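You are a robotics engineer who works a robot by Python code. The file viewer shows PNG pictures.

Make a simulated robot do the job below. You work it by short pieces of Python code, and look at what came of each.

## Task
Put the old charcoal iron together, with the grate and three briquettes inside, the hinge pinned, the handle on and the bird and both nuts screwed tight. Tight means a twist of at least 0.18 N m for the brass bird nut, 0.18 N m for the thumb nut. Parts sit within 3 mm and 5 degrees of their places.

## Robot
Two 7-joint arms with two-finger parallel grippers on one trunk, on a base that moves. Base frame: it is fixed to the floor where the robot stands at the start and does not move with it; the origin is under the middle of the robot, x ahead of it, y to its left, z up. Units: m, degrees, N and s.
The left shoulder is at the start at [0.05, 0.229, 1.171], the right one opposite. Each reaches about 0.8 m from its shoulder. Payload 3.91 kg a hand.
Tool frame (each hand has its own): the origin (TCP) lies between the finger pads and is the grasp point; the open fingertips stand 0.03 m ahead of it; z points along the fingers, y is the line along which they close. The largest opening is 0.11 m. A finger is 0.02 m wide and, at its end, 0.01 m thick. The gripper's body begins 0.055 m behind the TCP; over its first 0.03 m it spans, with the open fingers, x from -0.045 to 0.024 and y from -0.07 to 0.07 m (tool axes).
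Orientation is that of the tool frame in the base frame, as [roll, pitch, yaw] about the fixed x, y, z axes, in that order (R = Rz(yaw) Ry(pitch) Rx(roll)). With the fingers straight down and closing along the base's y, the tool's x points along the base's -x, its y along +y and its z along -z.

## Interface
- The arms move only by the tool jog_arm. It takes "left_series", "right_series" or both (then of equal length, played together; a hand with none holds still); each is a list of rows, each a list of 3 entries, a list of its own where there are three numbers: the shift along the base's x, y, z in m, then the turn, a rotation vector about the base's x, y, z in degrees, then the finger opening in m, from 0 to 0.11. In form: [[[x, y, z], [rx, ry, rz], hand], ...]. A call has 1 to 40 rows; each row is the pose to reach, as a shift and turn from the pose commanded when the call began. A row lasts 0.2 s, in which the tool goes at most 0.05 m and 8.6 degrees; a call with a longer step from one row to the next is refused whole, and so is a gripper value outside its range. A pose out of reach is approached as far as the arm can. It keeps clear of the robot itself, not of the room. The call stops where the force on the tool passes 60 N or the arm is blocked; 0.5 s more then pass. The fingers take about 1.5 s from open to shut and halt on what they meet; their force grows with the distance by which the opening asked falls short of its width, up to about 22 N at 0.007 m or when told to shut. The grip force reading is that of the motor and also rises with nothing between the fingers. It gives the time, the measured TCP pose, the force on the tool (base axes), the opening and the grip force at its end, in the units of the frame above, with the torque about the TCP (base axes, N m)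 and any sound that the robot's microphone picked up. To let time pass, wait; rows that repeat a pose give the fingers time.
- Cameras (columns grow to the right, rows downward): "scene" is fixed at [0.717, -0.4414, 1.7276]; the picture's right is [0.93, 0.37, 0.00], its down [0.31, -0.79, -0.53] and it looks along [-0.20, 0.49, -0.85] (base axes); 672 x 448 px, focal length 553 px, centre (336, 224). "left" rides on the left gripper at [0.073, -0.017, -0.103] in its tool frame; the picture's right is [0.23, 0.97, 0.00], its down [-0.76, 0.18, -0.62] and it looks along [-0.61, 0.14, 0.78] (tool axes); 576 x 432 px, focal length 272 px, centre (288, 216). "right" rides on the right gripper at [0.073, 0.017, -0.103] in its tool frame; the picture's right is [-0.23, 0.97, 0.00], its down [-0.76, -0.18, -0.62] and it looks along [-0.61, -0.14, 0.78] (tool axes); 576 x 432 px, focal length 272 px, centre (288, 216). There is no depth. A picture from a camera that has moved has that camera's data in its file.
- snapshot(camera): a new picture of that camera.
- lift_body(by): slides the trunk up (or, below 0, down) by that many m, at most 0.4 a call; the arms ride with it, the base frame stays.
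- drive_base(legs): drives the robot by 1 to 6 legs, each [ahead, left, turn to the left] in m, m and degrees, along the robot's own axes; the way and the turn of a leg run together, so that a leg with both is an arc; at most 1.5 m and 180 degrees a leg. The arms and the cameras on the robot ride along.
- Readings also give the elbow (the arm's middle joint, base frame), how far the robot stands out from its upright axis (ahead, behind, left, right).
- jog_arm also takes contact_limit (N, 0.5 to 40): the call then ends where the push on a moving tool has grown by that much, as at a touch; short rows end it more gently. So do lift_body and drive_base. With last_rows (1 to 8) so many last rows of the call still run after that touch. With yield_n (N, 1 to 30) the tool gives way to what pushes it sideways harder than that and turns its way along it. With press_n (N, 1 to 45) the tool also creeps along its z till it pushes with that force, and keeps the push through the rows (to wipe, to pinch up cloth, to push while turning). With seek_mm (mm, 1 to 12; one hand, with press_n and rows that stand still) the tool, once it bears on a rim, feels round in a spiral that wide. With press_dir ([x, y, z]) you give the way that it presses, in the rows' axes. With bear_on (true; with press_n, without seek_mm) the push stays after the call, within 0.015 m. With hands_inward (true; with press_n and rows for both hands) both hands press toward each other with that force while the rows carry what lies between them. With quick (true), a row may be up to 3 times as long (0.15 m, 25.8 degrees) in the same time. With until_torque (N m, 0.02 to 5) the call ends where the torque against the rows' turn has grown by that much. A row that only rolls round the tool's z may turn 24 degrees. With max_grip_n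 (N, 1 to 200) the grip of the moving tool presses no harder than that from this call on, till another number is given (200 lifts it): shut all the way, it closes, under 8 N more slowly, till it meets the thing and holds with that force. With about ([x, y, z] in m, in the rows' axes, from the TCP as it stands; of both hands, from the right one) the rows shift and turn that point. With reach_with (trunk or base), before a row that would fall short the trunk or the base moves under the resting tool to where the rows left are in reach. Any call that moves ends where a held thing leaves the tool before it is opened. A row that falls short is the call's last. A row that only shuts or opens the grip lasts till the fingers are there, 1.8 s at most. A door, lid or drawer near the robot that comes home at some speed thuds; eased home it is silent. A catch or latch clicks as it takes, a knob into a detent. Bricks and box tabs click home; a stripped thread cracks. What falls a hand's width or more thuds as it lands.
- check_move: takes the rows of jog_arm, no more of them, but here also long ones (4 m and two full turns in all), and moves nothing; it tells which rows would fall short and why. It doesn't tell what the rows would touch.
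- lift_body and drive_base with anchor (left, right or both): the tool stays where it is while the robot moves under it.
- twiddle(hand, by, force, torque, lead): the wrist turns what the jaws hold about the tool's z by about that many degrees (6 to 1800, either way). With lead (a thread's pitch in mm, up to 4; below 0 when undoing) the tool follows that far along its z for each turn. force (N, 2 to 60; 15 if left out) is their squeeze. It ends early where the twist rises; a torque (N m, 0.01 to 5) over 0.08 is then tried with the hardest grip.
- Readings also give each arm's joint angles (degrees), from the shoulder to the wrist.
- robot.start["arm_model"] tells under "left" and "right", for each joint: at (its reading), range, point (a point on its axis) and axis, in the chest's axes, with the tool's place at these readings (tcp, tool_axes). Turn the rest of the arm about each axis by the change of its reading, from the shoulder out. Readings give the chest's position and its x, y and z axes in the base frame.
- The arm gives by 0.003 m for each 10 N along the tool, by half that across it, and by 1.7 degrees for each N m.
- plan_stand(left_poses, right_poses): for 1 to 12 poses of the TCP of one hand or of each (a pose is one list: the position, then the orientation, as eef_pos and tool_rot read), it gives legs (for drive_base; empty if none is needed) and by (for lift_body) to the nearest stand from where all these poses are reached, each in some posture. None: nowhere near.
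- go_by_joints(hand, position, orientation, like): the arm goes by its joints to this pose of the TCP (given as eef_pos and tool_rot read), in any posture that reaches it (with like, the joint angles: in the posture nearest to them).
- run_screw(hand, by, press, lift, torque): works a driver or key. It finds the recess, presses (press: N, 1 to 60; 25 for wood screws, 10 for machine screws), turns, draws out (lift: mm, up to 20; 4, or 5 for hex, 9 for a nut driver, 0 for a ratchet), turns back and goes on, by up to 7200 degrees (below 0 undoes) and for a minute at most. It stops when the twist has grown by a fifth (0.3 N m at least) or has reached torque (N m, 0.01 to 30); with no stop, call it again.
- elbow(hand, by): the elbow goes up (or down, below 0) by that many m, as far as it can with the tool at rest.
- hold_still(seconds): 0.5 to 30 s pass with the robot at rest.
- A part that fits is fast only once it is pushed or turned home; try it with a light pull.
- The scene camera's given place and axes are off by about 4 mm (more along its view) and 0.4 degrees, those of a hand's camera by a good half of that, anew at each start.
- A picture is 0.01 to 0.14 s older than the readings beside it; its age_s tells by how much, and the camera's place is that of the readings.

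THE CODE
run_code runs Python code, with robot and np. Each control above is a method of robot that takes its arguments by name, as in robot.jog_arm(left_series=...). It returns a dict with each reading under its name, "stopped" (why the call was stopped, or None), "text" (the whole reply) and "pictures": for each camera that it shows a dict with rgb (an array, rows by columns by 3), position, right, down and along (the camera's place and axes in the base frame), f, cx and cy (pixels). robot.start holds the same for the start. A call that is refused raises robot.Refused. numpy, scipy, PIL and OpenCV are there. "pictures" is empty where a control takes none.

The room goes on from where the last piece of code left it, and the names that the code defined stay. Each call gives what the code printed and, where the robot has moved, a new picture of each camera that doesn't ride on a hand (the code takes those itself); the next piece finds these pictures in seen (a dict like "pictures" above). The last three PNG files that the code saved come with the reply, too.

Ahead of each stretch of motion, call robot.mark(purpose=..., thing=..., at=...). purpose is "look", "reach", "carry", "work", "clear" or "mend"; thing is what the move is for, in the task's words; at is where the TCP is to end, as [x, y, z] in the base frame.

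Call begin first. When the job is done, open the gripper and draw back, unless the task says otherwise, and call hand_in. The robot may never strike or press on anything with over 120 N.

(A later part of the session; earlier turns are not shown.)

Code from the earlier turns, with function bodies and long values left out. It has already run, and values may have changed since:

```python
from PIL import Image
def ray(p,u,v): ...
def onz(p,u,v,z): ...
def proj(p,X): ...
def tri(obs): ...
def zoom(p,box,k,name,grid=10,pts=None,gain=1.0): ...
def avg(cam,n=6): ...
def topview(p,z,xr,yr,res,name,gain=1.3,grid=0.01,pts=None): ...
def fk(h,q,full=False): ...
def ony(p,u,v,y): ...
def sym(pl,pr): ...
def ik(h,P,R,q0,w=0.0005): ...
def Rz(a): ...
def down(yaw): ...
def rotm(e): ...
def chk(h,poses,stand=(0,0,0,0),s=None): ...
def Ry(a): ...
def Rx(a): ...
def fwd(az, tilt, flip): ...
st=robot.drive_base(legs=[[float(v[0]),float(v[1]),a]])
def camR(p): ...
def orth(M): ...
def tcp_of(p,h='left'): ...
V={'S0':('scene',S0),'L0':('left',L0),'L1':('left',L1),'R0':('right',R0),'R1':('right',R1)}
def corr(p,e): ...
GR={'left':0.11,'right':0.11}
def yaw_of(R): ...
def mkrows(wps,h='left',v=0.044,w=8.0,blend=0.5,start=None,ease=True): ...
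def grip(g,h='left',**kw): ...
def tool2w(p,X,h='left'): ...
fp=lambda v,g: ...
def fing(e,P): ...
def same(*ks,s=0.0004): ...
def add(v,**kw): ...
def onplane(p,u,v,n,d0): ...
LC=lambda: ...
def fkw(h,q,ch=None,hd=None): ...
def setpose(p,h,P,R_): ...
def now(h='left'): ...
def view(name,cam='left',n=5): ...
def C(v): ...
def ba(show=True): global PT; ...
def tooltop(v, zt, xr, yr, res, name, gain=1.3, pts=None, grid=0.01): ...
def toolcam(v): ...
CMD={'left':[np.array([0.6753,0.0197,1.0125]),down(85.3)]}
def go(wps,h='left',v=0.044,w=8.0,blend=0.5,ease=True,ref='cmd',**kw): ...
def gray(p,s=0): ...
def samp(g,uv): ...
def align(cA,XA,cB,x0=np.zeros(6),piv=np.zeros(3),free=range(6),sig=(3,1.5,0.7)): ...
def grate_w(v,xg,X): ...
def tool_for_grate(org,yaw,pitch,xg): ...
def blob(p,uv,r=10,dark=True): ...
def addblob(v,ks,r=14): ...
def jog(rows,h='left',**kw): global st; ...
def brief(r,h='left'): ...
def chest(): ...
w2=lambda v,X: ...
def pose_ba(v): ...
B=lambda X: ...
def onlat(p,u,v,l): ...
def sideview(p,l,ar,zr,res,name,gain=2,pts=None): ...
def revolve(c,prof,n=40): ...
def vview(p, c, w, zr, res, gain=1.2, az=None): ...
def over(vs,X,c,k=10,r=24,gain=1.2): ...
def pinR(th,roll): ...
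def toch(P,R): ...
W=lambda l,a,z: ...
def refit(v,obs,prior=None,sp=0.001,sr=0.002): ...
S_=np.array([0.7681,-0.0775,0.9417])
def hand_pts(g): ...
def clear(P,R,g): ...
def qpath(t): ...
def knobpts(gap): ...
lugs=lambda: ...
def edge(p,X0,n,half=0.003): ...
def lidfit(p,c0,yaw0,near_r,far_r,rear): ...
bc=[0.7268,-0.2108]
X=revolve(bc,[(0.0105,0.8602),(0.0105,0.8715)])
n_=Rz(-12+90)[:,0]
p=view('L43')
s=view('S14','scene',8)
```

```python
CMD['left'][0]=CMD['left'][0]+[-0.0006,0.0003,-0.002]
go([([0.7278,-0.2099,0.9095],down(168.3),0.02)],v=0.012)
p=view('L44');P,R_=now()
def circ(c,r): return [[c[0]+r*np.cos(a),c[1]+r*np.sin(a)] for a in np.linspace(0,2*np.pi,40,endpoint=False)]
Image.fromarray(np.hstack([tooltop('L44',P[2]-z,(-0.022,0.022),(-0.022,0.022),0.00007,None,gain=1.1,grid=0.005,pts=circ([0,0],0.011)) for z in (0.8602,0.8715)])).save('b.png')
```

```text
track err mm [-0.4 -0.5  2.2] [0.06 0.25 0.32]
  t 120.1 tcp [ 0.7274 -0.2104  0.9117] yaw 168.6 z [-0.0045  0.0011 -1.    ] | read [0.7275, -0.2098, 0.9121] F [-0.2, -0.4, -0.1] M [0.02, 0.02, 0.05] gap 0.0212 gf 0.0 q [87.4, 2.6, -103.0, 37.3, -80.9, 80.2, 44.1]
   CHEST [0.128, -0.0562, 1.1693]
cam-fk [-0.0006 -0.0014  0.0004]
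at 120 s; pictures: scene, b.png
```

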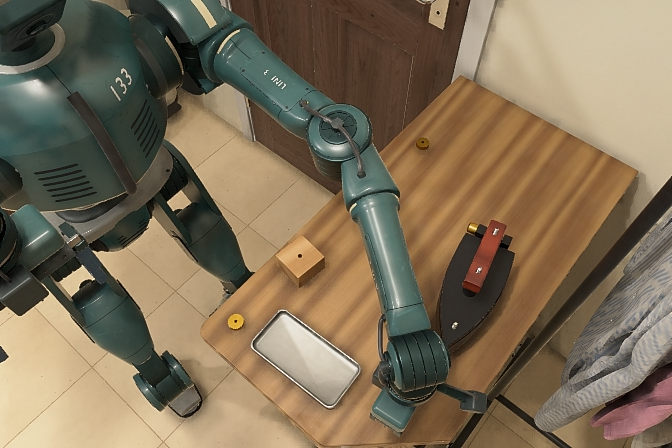

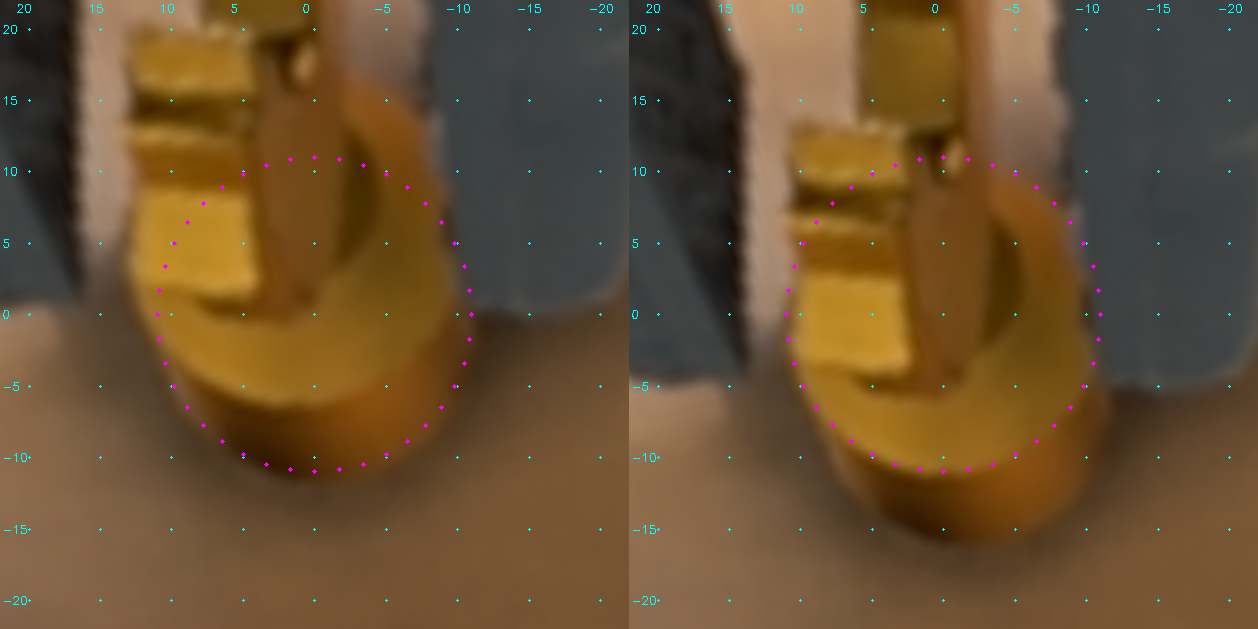

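```python
print('shirt buttons',tri([(C('L5'),114.7,94.3),(C('L41'),141,84)]),tri([(C('L5'),33.7,124),(C('L41'),83.3,105.3)]),tri([(C('L5'),33.7,124),(C('S0'),610.5,321.5)]),tri([(C('L41'),27.7,141.3),(C('S0'),649,277)]))
jog([[[0,0,-0.002],[0,0,-0.2],0.012],[[0,0,-0.002],[0,0,-0.2],0.0]])
p=view('L45');zb=now()[0][2]-0.8602;print(zb)
robot.mark(purpose='carry',thing='brass bird nut',at=[0.7682,-0.0775,0.991])
c0=CMD['left'][0]
go([(c0+[0.002,0.006,0.05],down(182),0),([0.748,-0.145,1.02],down(225),0),([0.7682,-0.0775,1.03],down(266),0),([0.7682,-0.0775,1.014],down(270),0)],v=0.03)
p=view('L46');zoom(p,(0,0,576,290),3,'a.png',grid=20,gain=1.5,pts=[proj(p,S_)])
Image.fromarray(np.hstack([tooltop('L46',zb,(-0.03,0.022),(-0.022,0.022),0.00008,None,gain=1.3,grid=0.005,pts=circ([0,0],0.011)),tooltop('L46',zb-0.0113,(-0.03,0.022),(-0.022,0.022),0.00008,None,gain=1.3,grid=0.005,pts=circ([0,0],0.011)),tooltop('L46',now()[0][2]-0.9302,(-0.03,0.022),(-0.022,0.022),0.00008,None,gain=1.3,grid=0.005,pts=circ([0,0],0.004))])).save('b.png')
s=view('S15','scene',8);zoom(s,(425,290,495,365),12,'c.png',gain=1.6)
```

```text
shirt buttons (array([1.009 , 0.0846, 0.6929]), [[0.1, 0.1], [-0.1, -0.1]]) (array([1.0215, 0.08  , 0.8223]), [[0.1, 0.1], [-0.1, -0.1]]) (array([1.0281, 0.0832, 0.8145]), [[0.1, -0.7], [0.2, -0.3]]) (array([1.0348, 0.1052, 0.9152]), [[-5.7, 17.9], [-6.4, 9.7]])
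track err mm [-1.3 -0.1  2.4] [ 0.11  0.23 -0.09]
  t 120.8 tcp [ 0.7265 -0.21    0.9099] yaw 168.0 z [-0.0041  0.0019 -1.    ] | read [0.7269, -0.209, 0.911] F [-0.6, -1.3, 1.9] M [0.01, -0.03, 0.01] gap 0.0068 gf 21.8 q [87.3, 2.8, -103.1, 37.8, -81.0, 80.0, 43.8]
   CHEST [0.1279, -0.0562, 1.1693]
cam-fk [ 0.0011 -0.0004  0.0016]
0.04971335463899518
track err mm [-1.5 -0.9  3.3] [ 0.05 -0.05  0.37]
  t 124.1 tcp [ 0.7667 -0.0784  1.0173] yaw -89.6 z [ 0.0008  0.0008 -1.    ] | read [0.7659, -0.0785, 1.0163] F [0.0, 0.8, -0.9] M [-0.01, 0.0, 0.01] gap 0.0067 gf 22.2 q [102.6, 24.8, -108.7, 57.0, -73.2, 85.3, 141.3]
   CHEST [0.128, -0.0548, 1.1693]
cam-fk [ 0.0002 -0.0008 -0.0007]
at 124 s; pictures: scene, a.png, b.png, c.png
```

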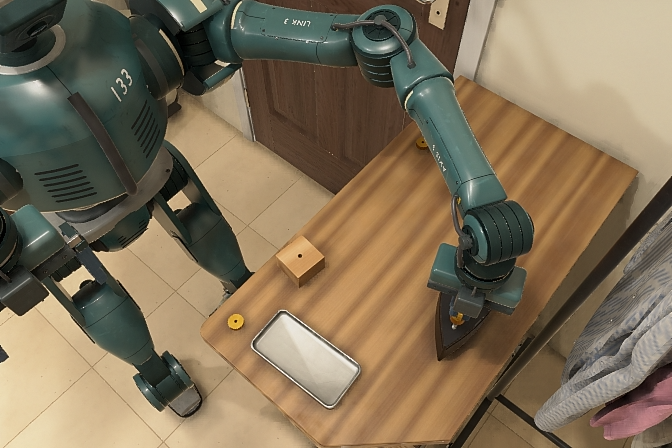

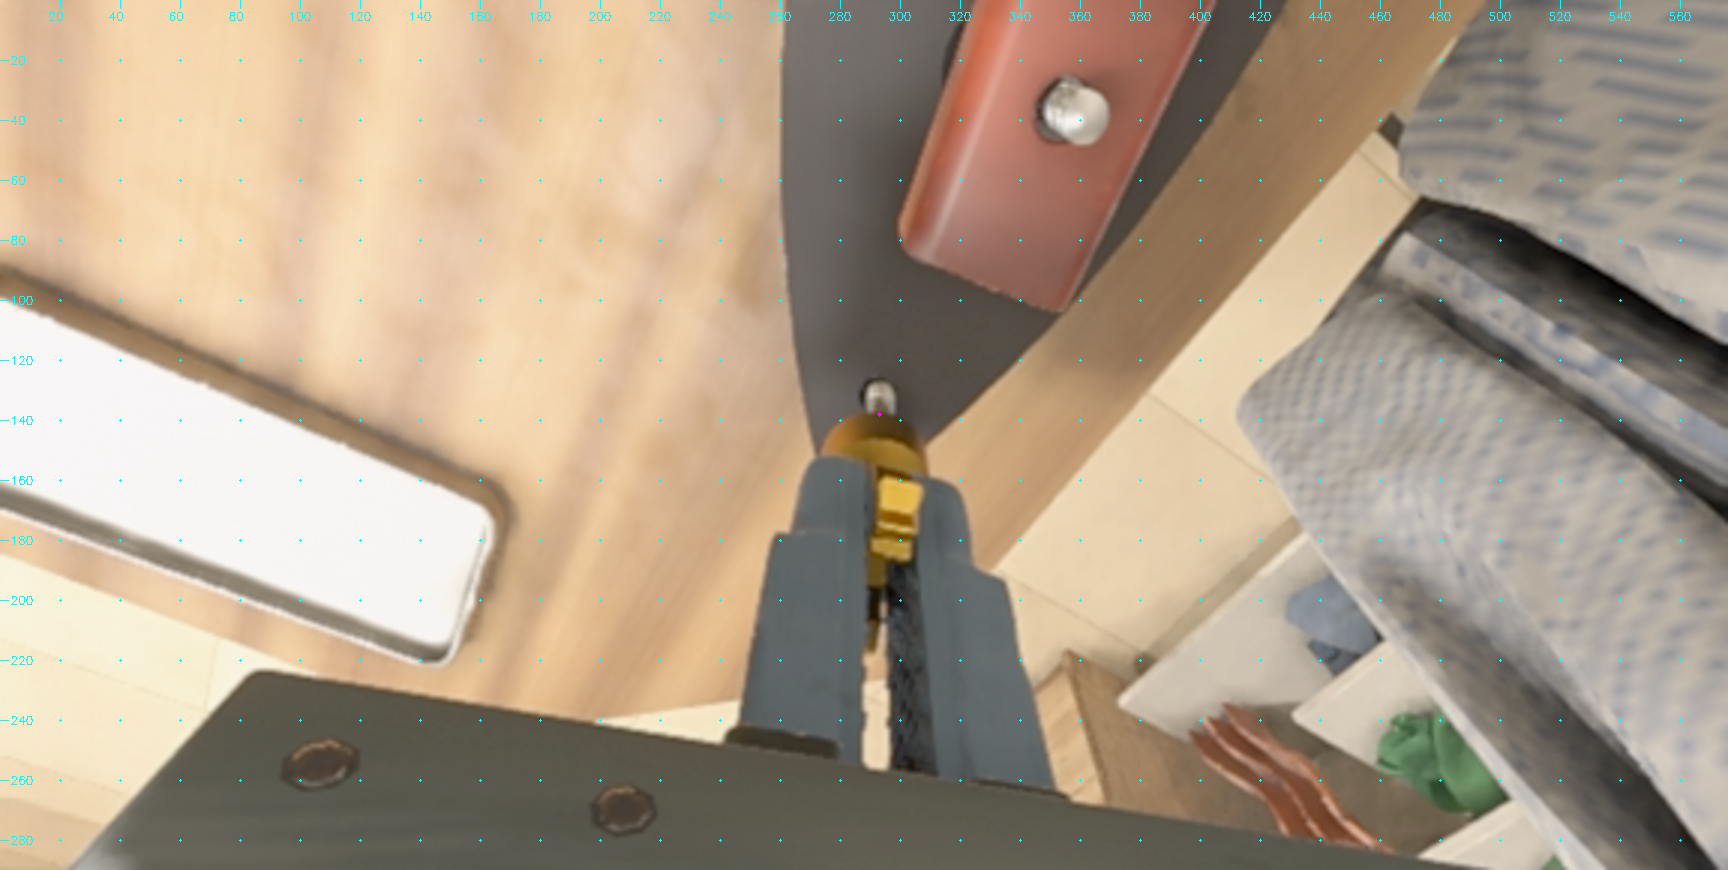

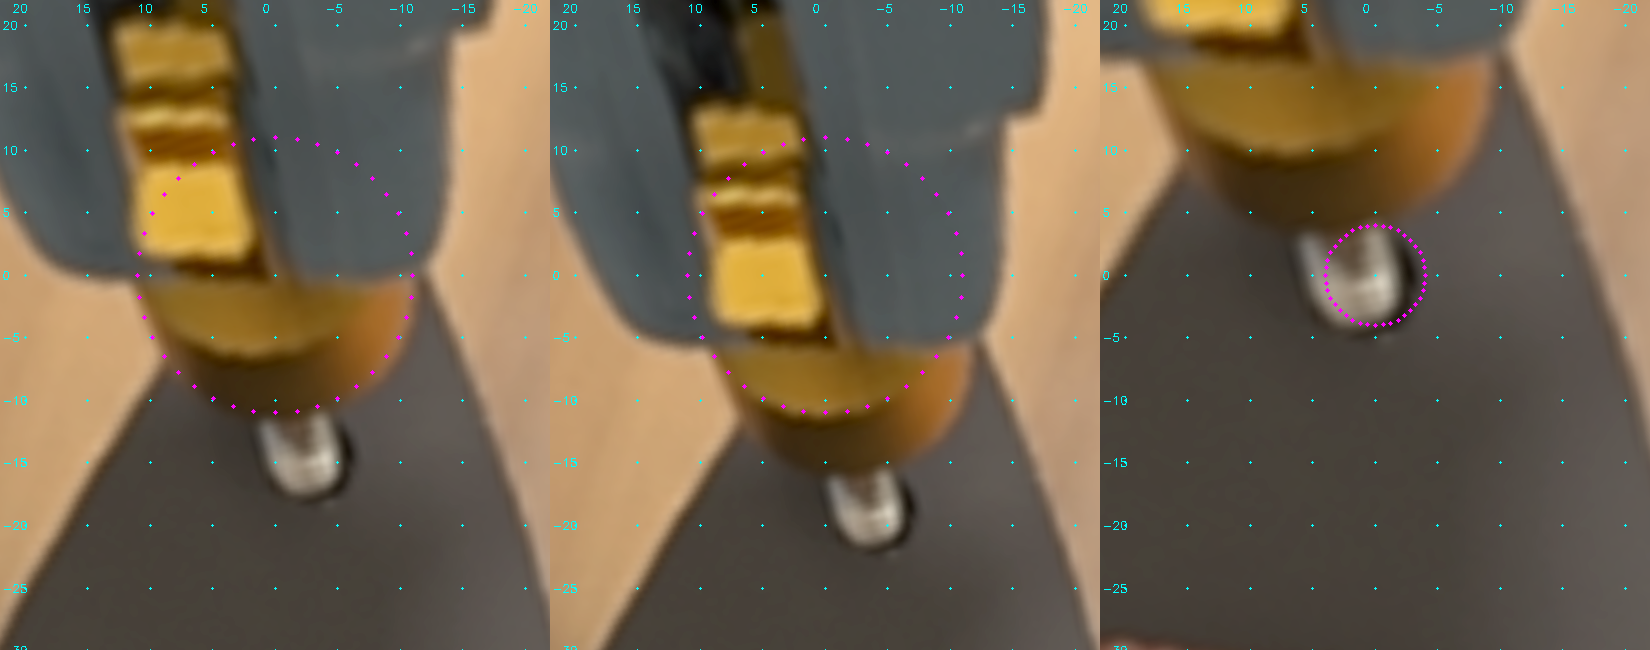

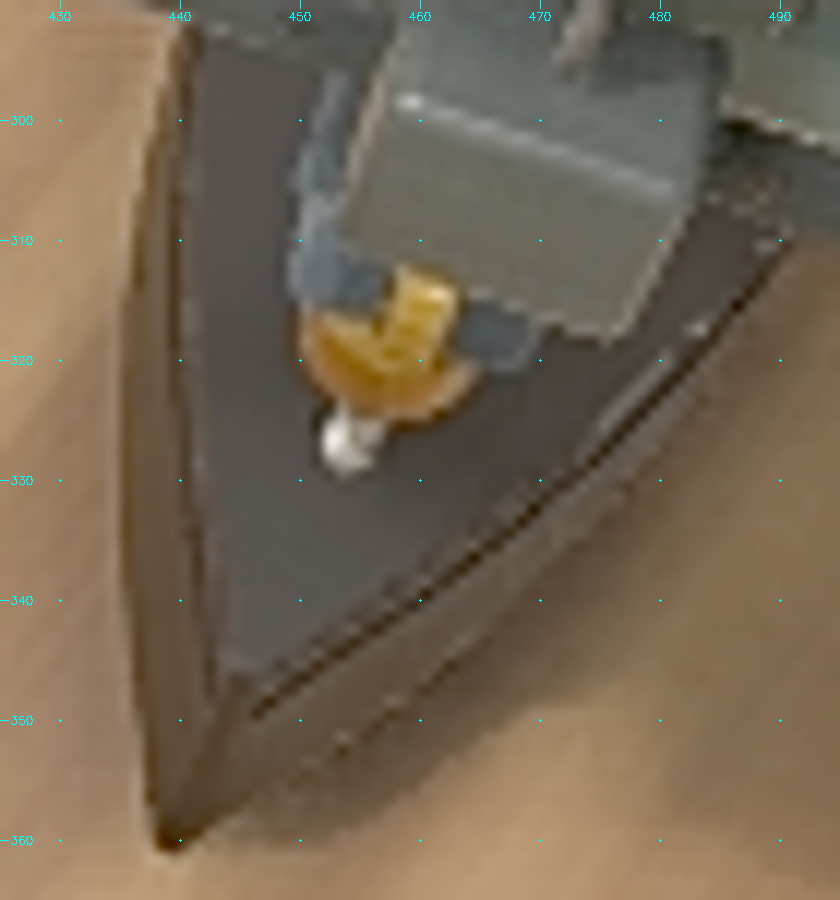

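```python
d=np.array([0.0015,0.0005,0])
rows=[[(d+[0,0,-z/1000]).tolist(),[0,0,0],0] for z in (3,8,13,18,22,24.5,26.5,28,29.5,31,32.5,34,35.5,37,38.5)]
jog(rows,contact_limit=3)
p=view('L47');zoom(p,(220,60,380,220),6,'a.png',gain=1.5,pts=[proj(p,S_)])
s=view('S16','scene',8);zoom(s,(425,290,495,365),12,'c.png',gain=1.6)
```

```text
track err mm [-0.5 -1.3  0. ] [-0.07 -0.07  0.23]
  t 126.3 tcp [ 0.7692 -0.0783  0.992 ] yaw -89.8 z [ 0.0013 -0.0012 -1.    ] | read [0.7687, -0.0784, 0.9907] F [-0.6, 0.4, -0.7] M [0.01, 0.01, 0.02] gap 0.0067 gf 22.3 q [100.1, 24.7, -109.1, 56.6, -74.1, 82.8, 140.9]
   > stopped in row 9 (left hand): the force on the tool changed by as much as was asked; the commanded pose now lies on the row's line, as far along as the tool got
   CHEST [0.1279, -0.0548, 1.1693]
cam-fk [ 0.001  0.    -0.001]
at 126 s; pictures: scene, a.png, c.png
```

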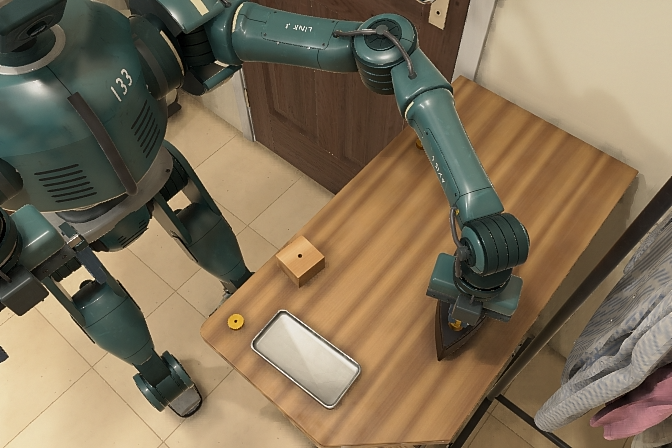

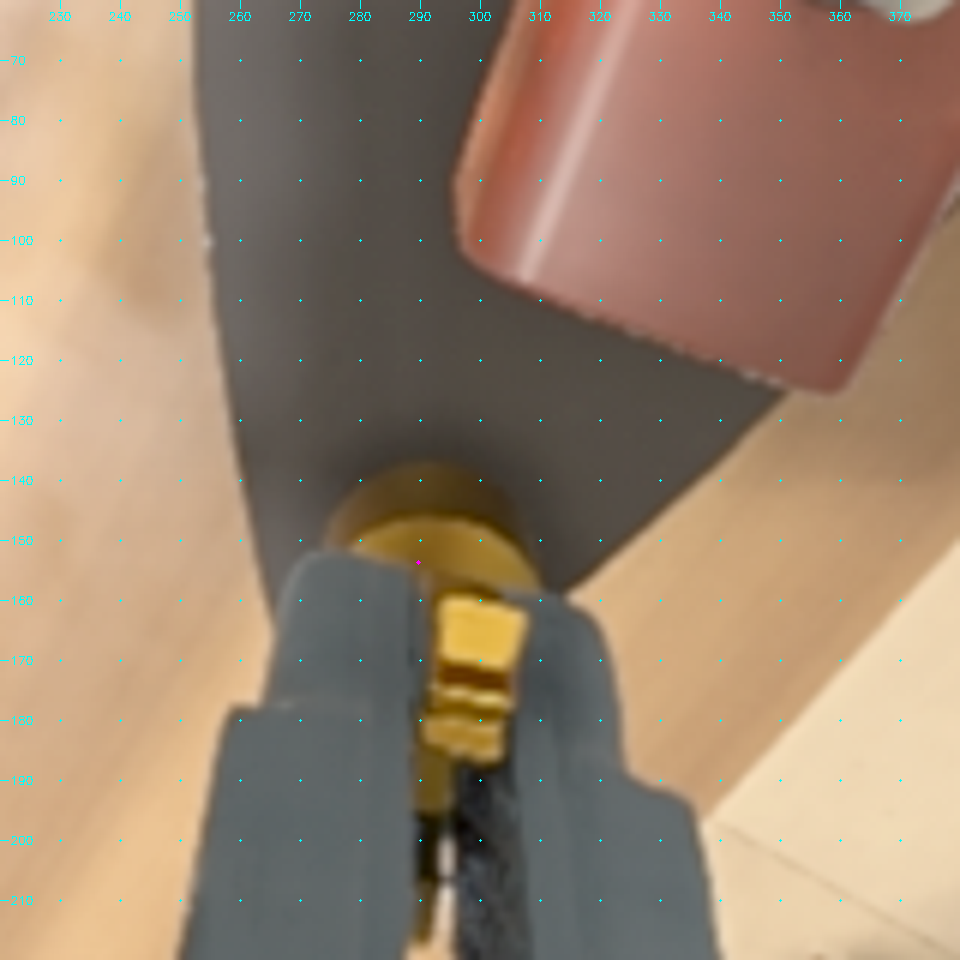

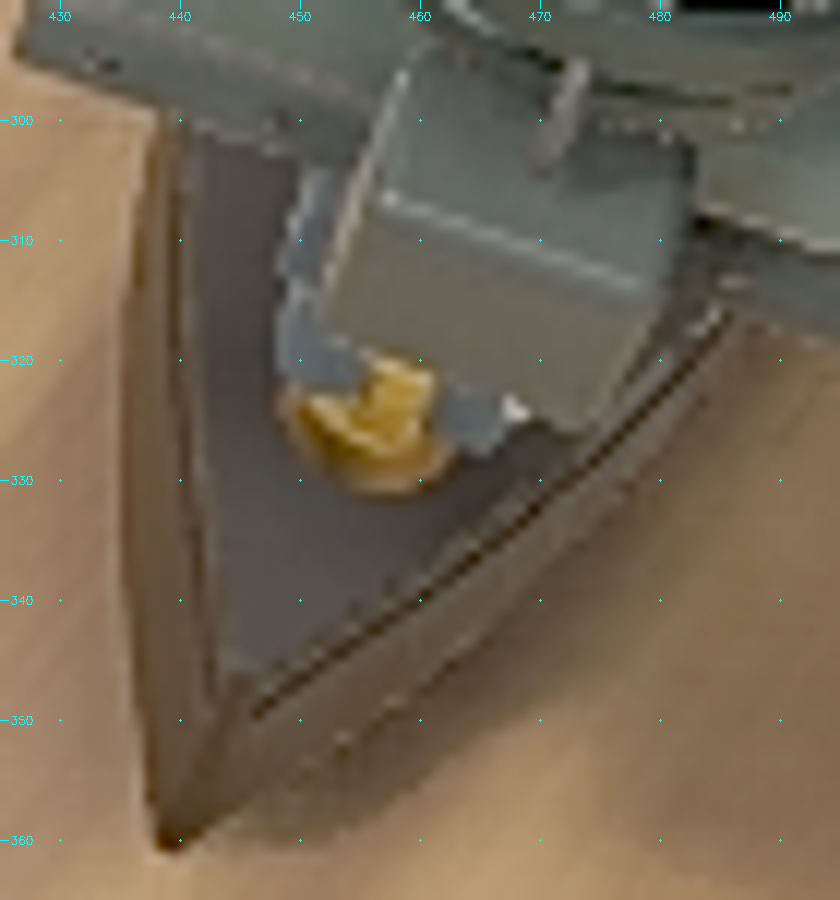

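```python
def patch(p,z,boxes,step=1):
    return np.array([onz(p,u,v,z) for (u0,v0,u1,v1) in boxes for u in np.arange(u0,u1,step) for v in np.arange(v0,v1,step)])
a_=C('L46');b_=C('L47')
XA=np.vstack([patch(a_,0.9302,[(254,20,268,80),(256,80,274,125),(322,112,340,132)])])
print(align(a_,XA,b_,free=[0,1]))
XB=patch(a_,0.9975,[(312,80,350,106)]);print(align(a_,XB,b_,free=[0,1]))
P6,R6=tcp_of(V['L46'][1]);stud6=P6+R6@[0.0006,0.0013,P6[2]-0.9302];print('stud in L46',stud6)
P,R_=now();print('bird foot',P+R_@[0.0001,-0.0002,zb])
Image.fromarray(np.hstack([topview(C('S14'),0.9417,(0.75,0.787),(-0.096,-0.059),0.00007,None,gain=1.3,grid=0.005,pts=circ([0.7682,-0.0778],0.0026)),topview(C('S16'),0.9417,(0.75,0.787),(-0.096,-0.059),0.00007,None,gain=1.3,grid=0.005,pts=circ([0.7682,-0.0778],0.011))])).save('a.png')
```

```text
(array([ 0.0006, -0.0013,  0.    ,  0.    ,  0.    ,  0.    ]), np.float64(0.07881647470177837))
(array([-0.0005, -0.0008,  0.    ,  0.    ,  0.    ,  0.    ]), np.float64(0.2001048653019316))
stud in L46 [ 0.7681 -0.0777  0.9302]
bird foot [ 0.7691 -0.0782  0.9423]
at 126 s; pictures: a.png
```

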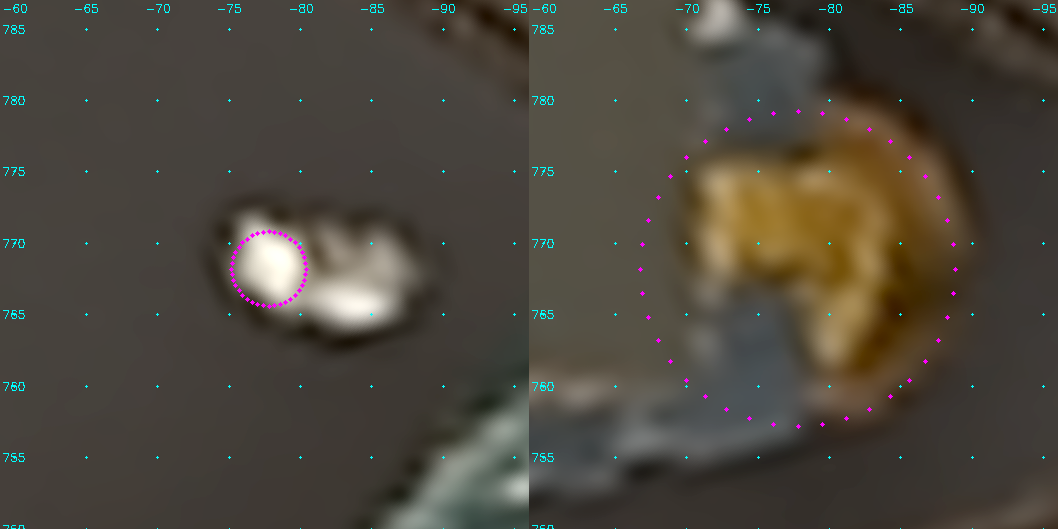

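```python
d=np.array([-0.001,0.0004,0])
rows=[[(d+[0,0,-z/1000]).tolist(),[0,0,0],0] for z in (-0.2,0.3,1.2,2.1,3,4,5,6,7,8,9,10,11,12,13)]
jog(rows,contact_limit=4)
p=view('L48');zoom(p,(220,60,380,220),6,'a.png',gain=1.5,pts=[proj(p,S_)])
s=view('S17','scene',8);topview(s,0.9417,(0.75,0.787),(-0.096,-0.059),0.00007,'b.png',gain=1.3,grid=0.005,pts=circ([0.7682,-0.0778],0.011))
```

```text
track err mm [-0.2 -1.8  0. ] [-0.1  -0.05  0.24]
  t 128.7 tcp [ 0.7685 -0.0784  0.9863] yaw -89.8 z [ 0.0008 -0.0018 -1.    ] | read [0.7698, -0.0777, 0.9859] F [-0.9, 0.4, 0.7] M [-0.02, 0.03, 0.0] gap 0.0067 gf 22.6 q [99.6, 24.8, -109.2, 56.9, -74.3, 82.2, 141.1]
   > stopped in row 10 (left hand): the force on the tool changed by as much as was asked; the commanded pose now lies on the row's line, as far along as the tool got
   CHEST [0.1279, -0.0548, 1.1693]
cam-fk [-0.0004  0.0008 -0.0003]
at 129 s; pictures: scene, a.png, b.png
```

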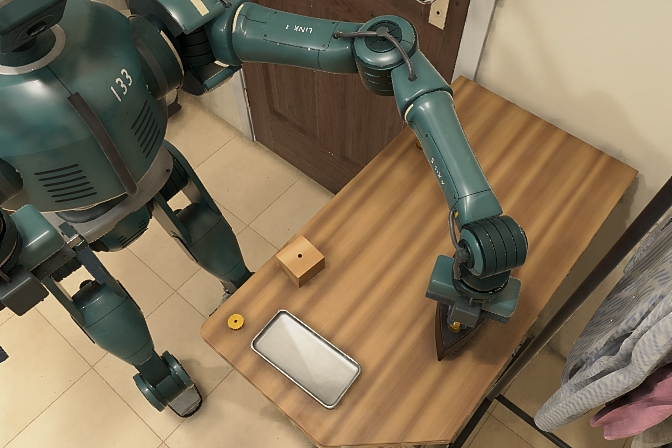

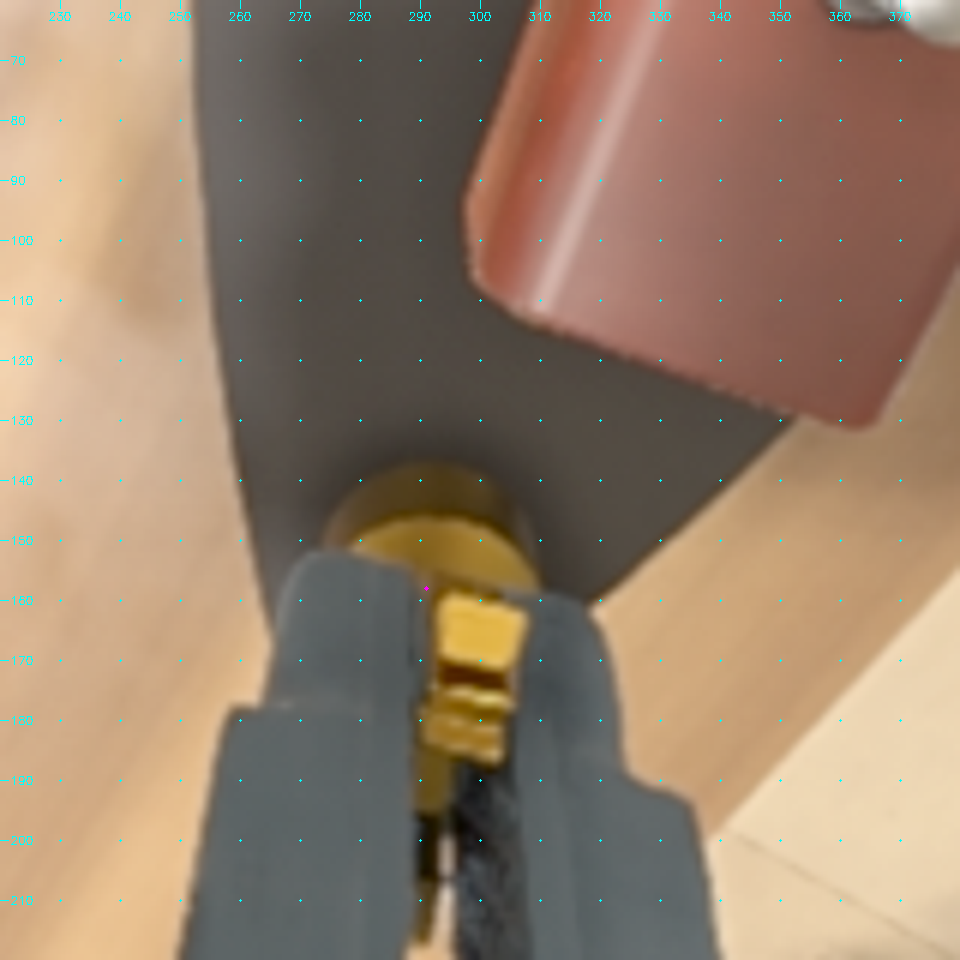

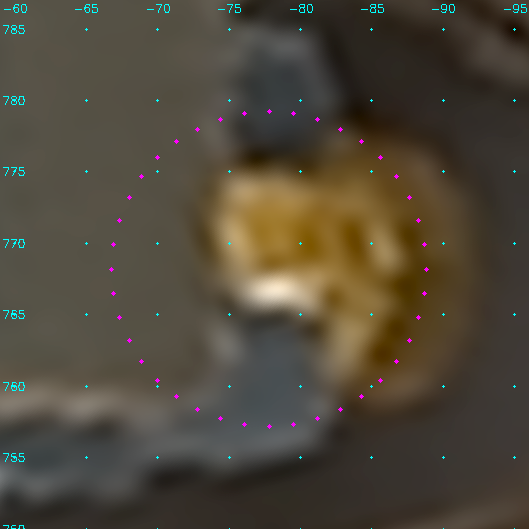

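```python
import inspect
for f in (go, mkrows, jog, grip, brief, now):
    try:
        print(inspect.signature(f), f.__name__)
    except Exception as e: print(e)
print(st['text'])
print(now(), CMD['left'], GR)
p=view('L49'); s=view('S18','scene')
from PIL import Image
Image.fromarray(np.clip(p['rgb'],0,255).astype(np.uint8)).resize((1152,864)).save('a.png')
Image.fromarray(np.clip(s['rgb'],0,255).astype(np.uint8)).resize((1344,896)).save('b.png')
```

```text
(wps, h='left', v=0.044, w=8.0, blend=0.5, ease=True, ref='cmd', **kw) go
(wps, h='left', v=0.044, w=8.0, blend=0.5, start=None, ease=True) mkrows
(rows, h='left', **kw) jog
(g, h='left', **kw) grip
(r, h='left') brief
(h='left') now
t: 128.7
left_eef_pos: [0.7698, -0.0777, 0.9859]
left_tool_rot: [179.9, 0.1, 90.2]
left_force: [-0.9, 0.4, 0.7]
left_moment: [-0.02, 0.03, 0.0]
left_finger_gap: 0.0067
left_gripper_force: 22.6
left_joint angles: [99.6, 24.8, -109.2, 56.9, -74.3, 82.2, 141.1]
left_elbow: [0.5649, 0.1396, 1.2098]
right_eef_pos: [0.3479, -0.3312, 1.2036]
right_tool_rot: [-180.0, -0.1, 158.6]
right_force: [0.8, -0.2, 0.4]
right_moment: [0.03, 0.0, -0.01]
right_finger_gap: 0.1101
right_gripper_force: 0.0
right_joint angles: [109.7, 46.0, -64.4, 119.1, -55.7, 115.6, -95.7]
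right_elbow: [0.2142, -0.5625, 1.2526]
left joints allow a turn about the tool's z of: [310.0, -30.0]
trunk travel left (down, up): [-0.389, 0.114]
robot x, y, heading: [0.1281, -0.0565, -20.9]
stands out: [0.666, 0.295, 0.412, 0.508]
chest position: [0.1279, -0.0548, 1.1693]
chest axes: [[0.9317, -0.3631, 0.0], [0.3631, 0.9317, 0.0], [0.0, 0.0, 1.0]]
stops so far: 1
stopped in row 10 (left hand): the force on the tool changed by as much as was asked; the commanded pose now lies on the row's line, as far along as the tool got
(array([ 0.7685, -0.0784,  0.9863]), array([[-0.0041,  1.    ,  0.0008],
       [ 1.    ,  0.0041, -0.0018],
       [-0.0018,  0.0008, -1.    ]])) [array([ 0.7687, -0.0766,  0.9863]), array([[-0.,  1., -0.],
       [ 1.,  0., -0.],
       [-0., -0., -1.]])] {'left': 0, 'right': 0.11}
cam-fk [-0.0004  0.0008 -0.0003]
at 129 s; pictures: a.png, b.png
```

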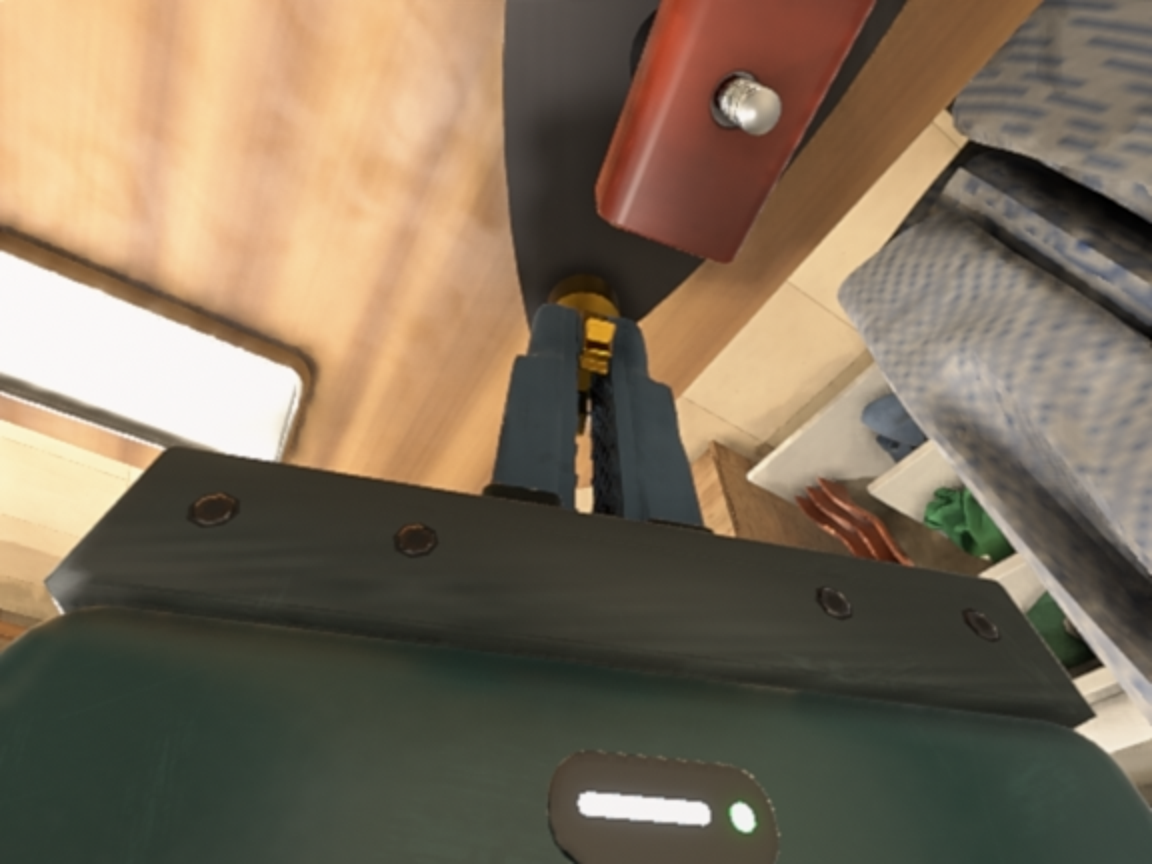

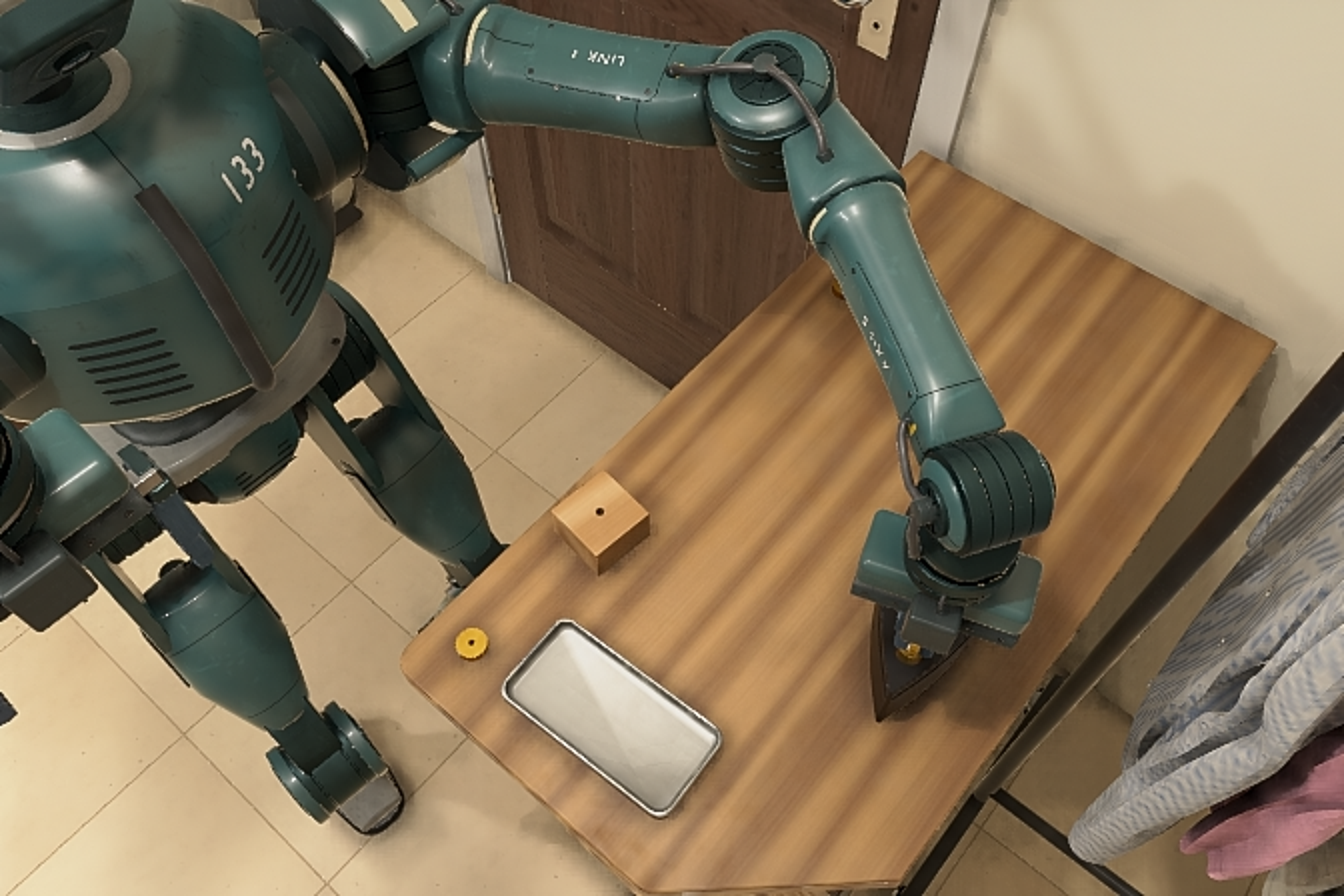

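```python
robot.mark(purpose="work", thing="brass bird nut", at=[0.7685,-0.078,0.980])
P0,R0=now()
angs=[8,24]+[24+21*i for i in range(1,13)]+[292,300]
print(angs)
rows=[[[0,0,0],[0,0,-a],0.0] for a in angs]
print(robot.check_move(left_series=rows)['text'])
```

```text
[8, 24, 45, 66, 87, 108, 129, 150, 171, 192, 213, 234, 255, 276, 292, 300]
every row is in reach
at 129 s; pictures: scene
```

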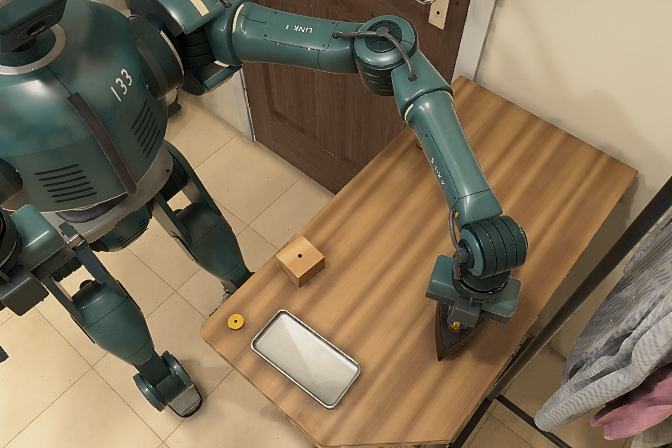

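```python
st=robot.jog_arm(left_series=rows, press_n=3, until_torque=0.15)
print(st['text'])
P1,R1=now(); print(P1, (P1-P0)*1000)
p=view('L50')
Image.fromarray(np.clip(p['rgb'],0,255).astype(np.uint8)).resize((1152,864)).save('a.png')
```

```text
t: 132.5
left_eef_pos: [0.7692, -0.0786, 0.9852]
left_tool_rot: [-180.0, 0.1, 150.0]
left_force: [0.6, 0.6, 2.9]
left_moment: [0.01, 0.03, -0.01]
left_finger_gap: 0.0067
left_gripper_force: 22.1
left_joint angles: [92.8, 26.0, -94.7, 56.8, -86.0, 88.4, -158.1]
left_elbow: [0.5679, 0.1452, 1.1812]
right_eef_pos: [0.3477, -0.3312, 1.2037]
right_tool_rot: [-180.0, -0.1, 158.6]
right_force: [0.8, -0.2, 0.4]
right_moment: [-0.01, 0.02, -0.04]
right_finger_gap: 0.1101
right_gripper_force: 0.0
right_joint angles: [109.7, 46.0, -64.4, 119.1, -55.7, 115.6, -95.7]
right_elbow: [0.2114, -0.5623, 1.2548]
left joints allow a turn about the tool's z of: [10.0, -330.0]
trunk travel left (down, up): [-0.389, 0.114]
robot x, y, heading: [0.128, -0.0565, -20.9]
stands out: [0.652, 0.295, 0.411, 0.508]
chest position: [0.1277, -0.0548, 1.1693]
chest axes: [[0.9317, -0.3632, 0.0002], [0.3632, 0.9317, 0.0001], [-0.0002, 0.0, 1.0]]
stops so far: 1
[ 0.7687 -0.0785  0.985 ] [ 0.1171 -0.1395 -1.213 ]
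cam-fk [ 0.0004 -0.0006  0.0007]
at 132 s; pictures: scene, a.png
```

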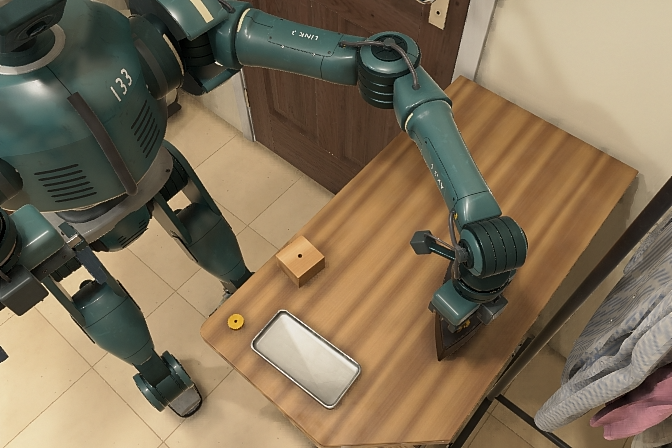

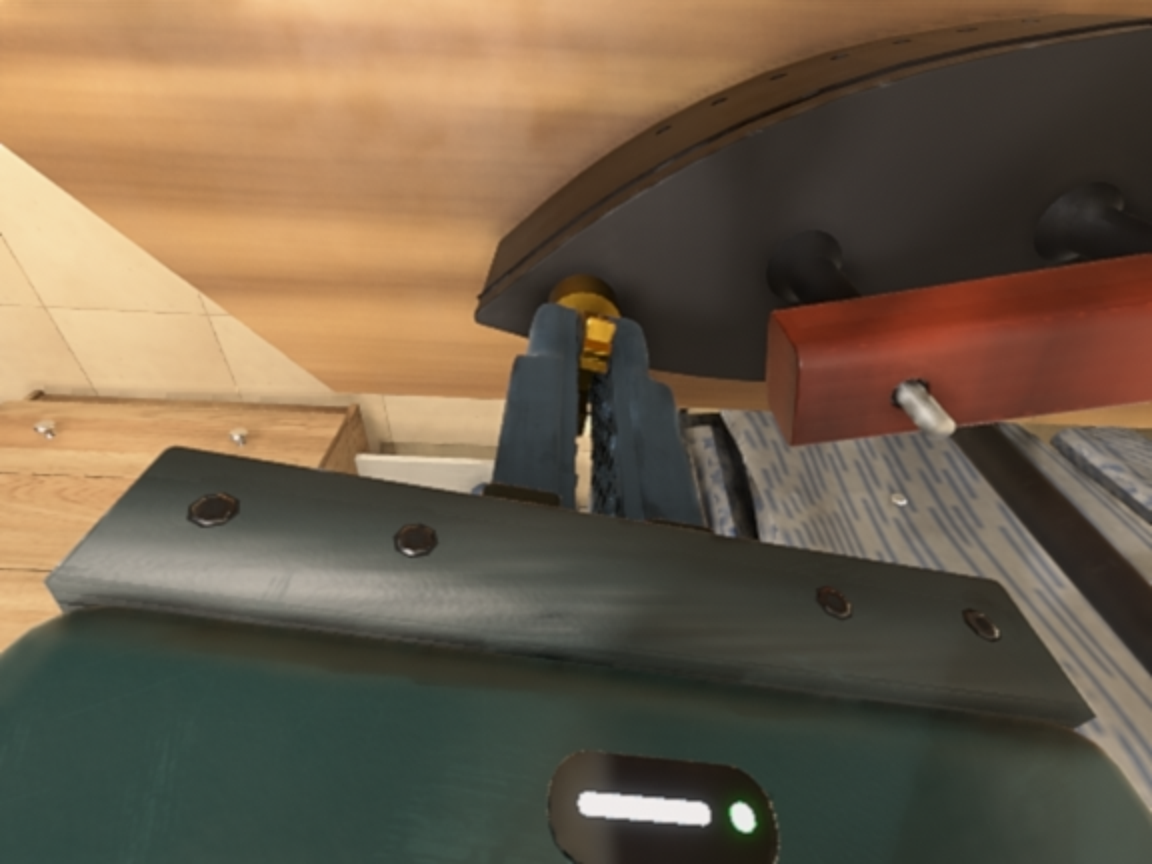

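```python
def ramp(total, step=23.0, ease=(0.45,0.8)):
    # eased cumulative angles
    sgn=np.sign(total); T=abs(total)
    e=list(ease)
    n=int(np.ceil(max(0,T/step-2*sum(e))))
    w=np.array(e+[1.0]*n+e[::-1]); w=w/w.sum()*T
    return list(sgn*np.cumsum(w))
back=ramp(328)
rows=[[[0,0,0],[0,0,0],0.042]]+[[[0,0,0],[0,0,float(a)],0.042] for a in back]
print(np.round(back,1)); print(robot.check_move(left_series=rows)['text'])
rows2=[[[0,0,0],[0,0,0],0.042]]+[[[0,0,0.0008*a/328],[0,0,float(a)],0.042] for a in back]
print(robot.check_move(left_series=rows2)['text'])
zoom(p,(240,110,350,220),8,'a.png')
```

```text
[ 10.2  28.3  50.9  73.5  96.1 118.8 141.4 164.  186.6 209.2 231.9 254.5
 277.1 299.7 317.8 328. ]
every row is in reach
every row is in reach
at 132 s; pictures: scene, a.png
```

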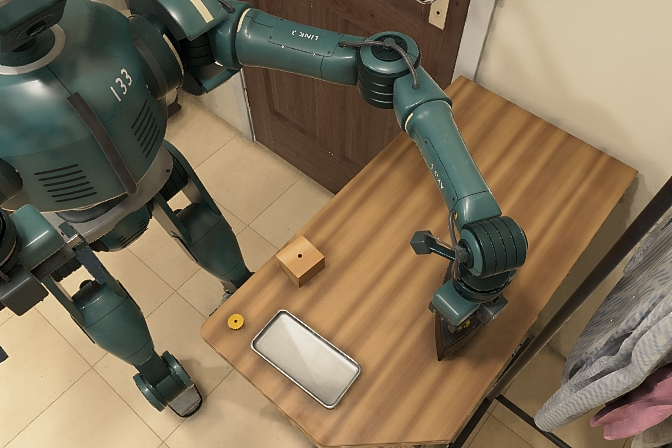

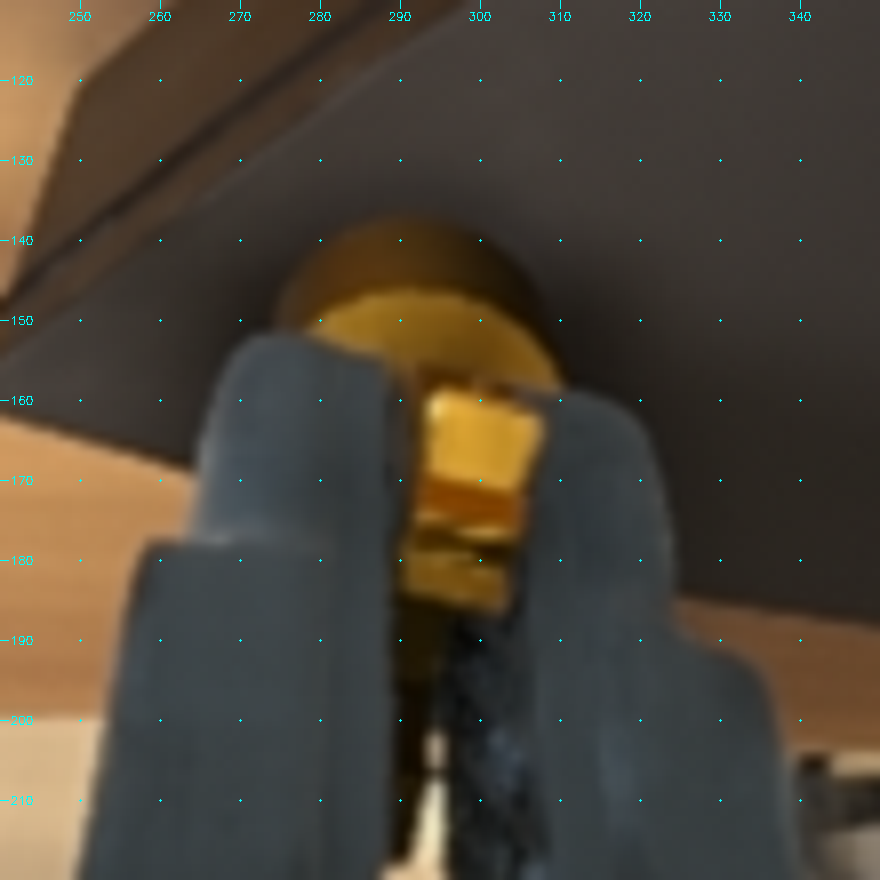

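```python
back=ramp(326)
rows=[[[0,0,0],[0,0,0],0.042]]+[[[0,0,0.0008*a/326],[0,0,float(a)],0.042] for a in back]
st=robot.jog_arm(left_series=rows)
print(st['text'])
P2,R2=now(); print(P2,(P2-P1)*1000)
p=view('L51')
zoom(p,(220,90,380,230),6,'a.png')
```

```text
t: 136.8
left_eef_pos: [0.7682, -0.0771, 0.9861]
left_tool_rot: [179.8, 0.0, 116.1]
left_force: [0.7, 0.0, -0.4]
left_moment: [0.01, 0.01, 0.03]
left_finger_gap: 0.0417
left_gripper_force: 0.0
left_joint angles: [97.0, 25.7, -103.1, 57.3, -79.4, 84.9, 167.8]
left_elbow: [0.567, 0.1455, 1.1982]
right_eef_pos: [0.3479, -0.3311, 1.2037]
right_tool_rot: [-180.0, -0.1, 158.6]
right_force: [-0.7, 0.4, 1.0]
right_moment: [0.02, 0.0, 0.0]
right_finger_gap: 0.1101
right_gripper_force: 0.0
right_joint angles: [109.8, 45.9, -64.4, 118.9, -55.6, 115.7, -95.7]
right_elbow: [0.2121, -0.5606, 1.2546]
left joints allow a turn about the tool's z of: [340.0, 0.0]
trunk travel left (down, up): [-0.389, 0.114]
robot x, y, heading: [0.128, -0.0565, -20.9]
stands out: [0.66, 0.295, 0.414, 0.507]
chest position: [0.1279, -0.0556, 1.1672]
chest axes: [[0.9317, -0.3631, 0.0], [0.3631, 0.9317, 0.0], [0.0, 0.0, 1.0]]
stops so far: 1
[ 0.7681 -0.0778  0.9854] [-0.512   0.6995  0.3732]
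cam-fk [0.0006 0.0004 0.0001]
at 137 s; pictures: scene, a.png
```

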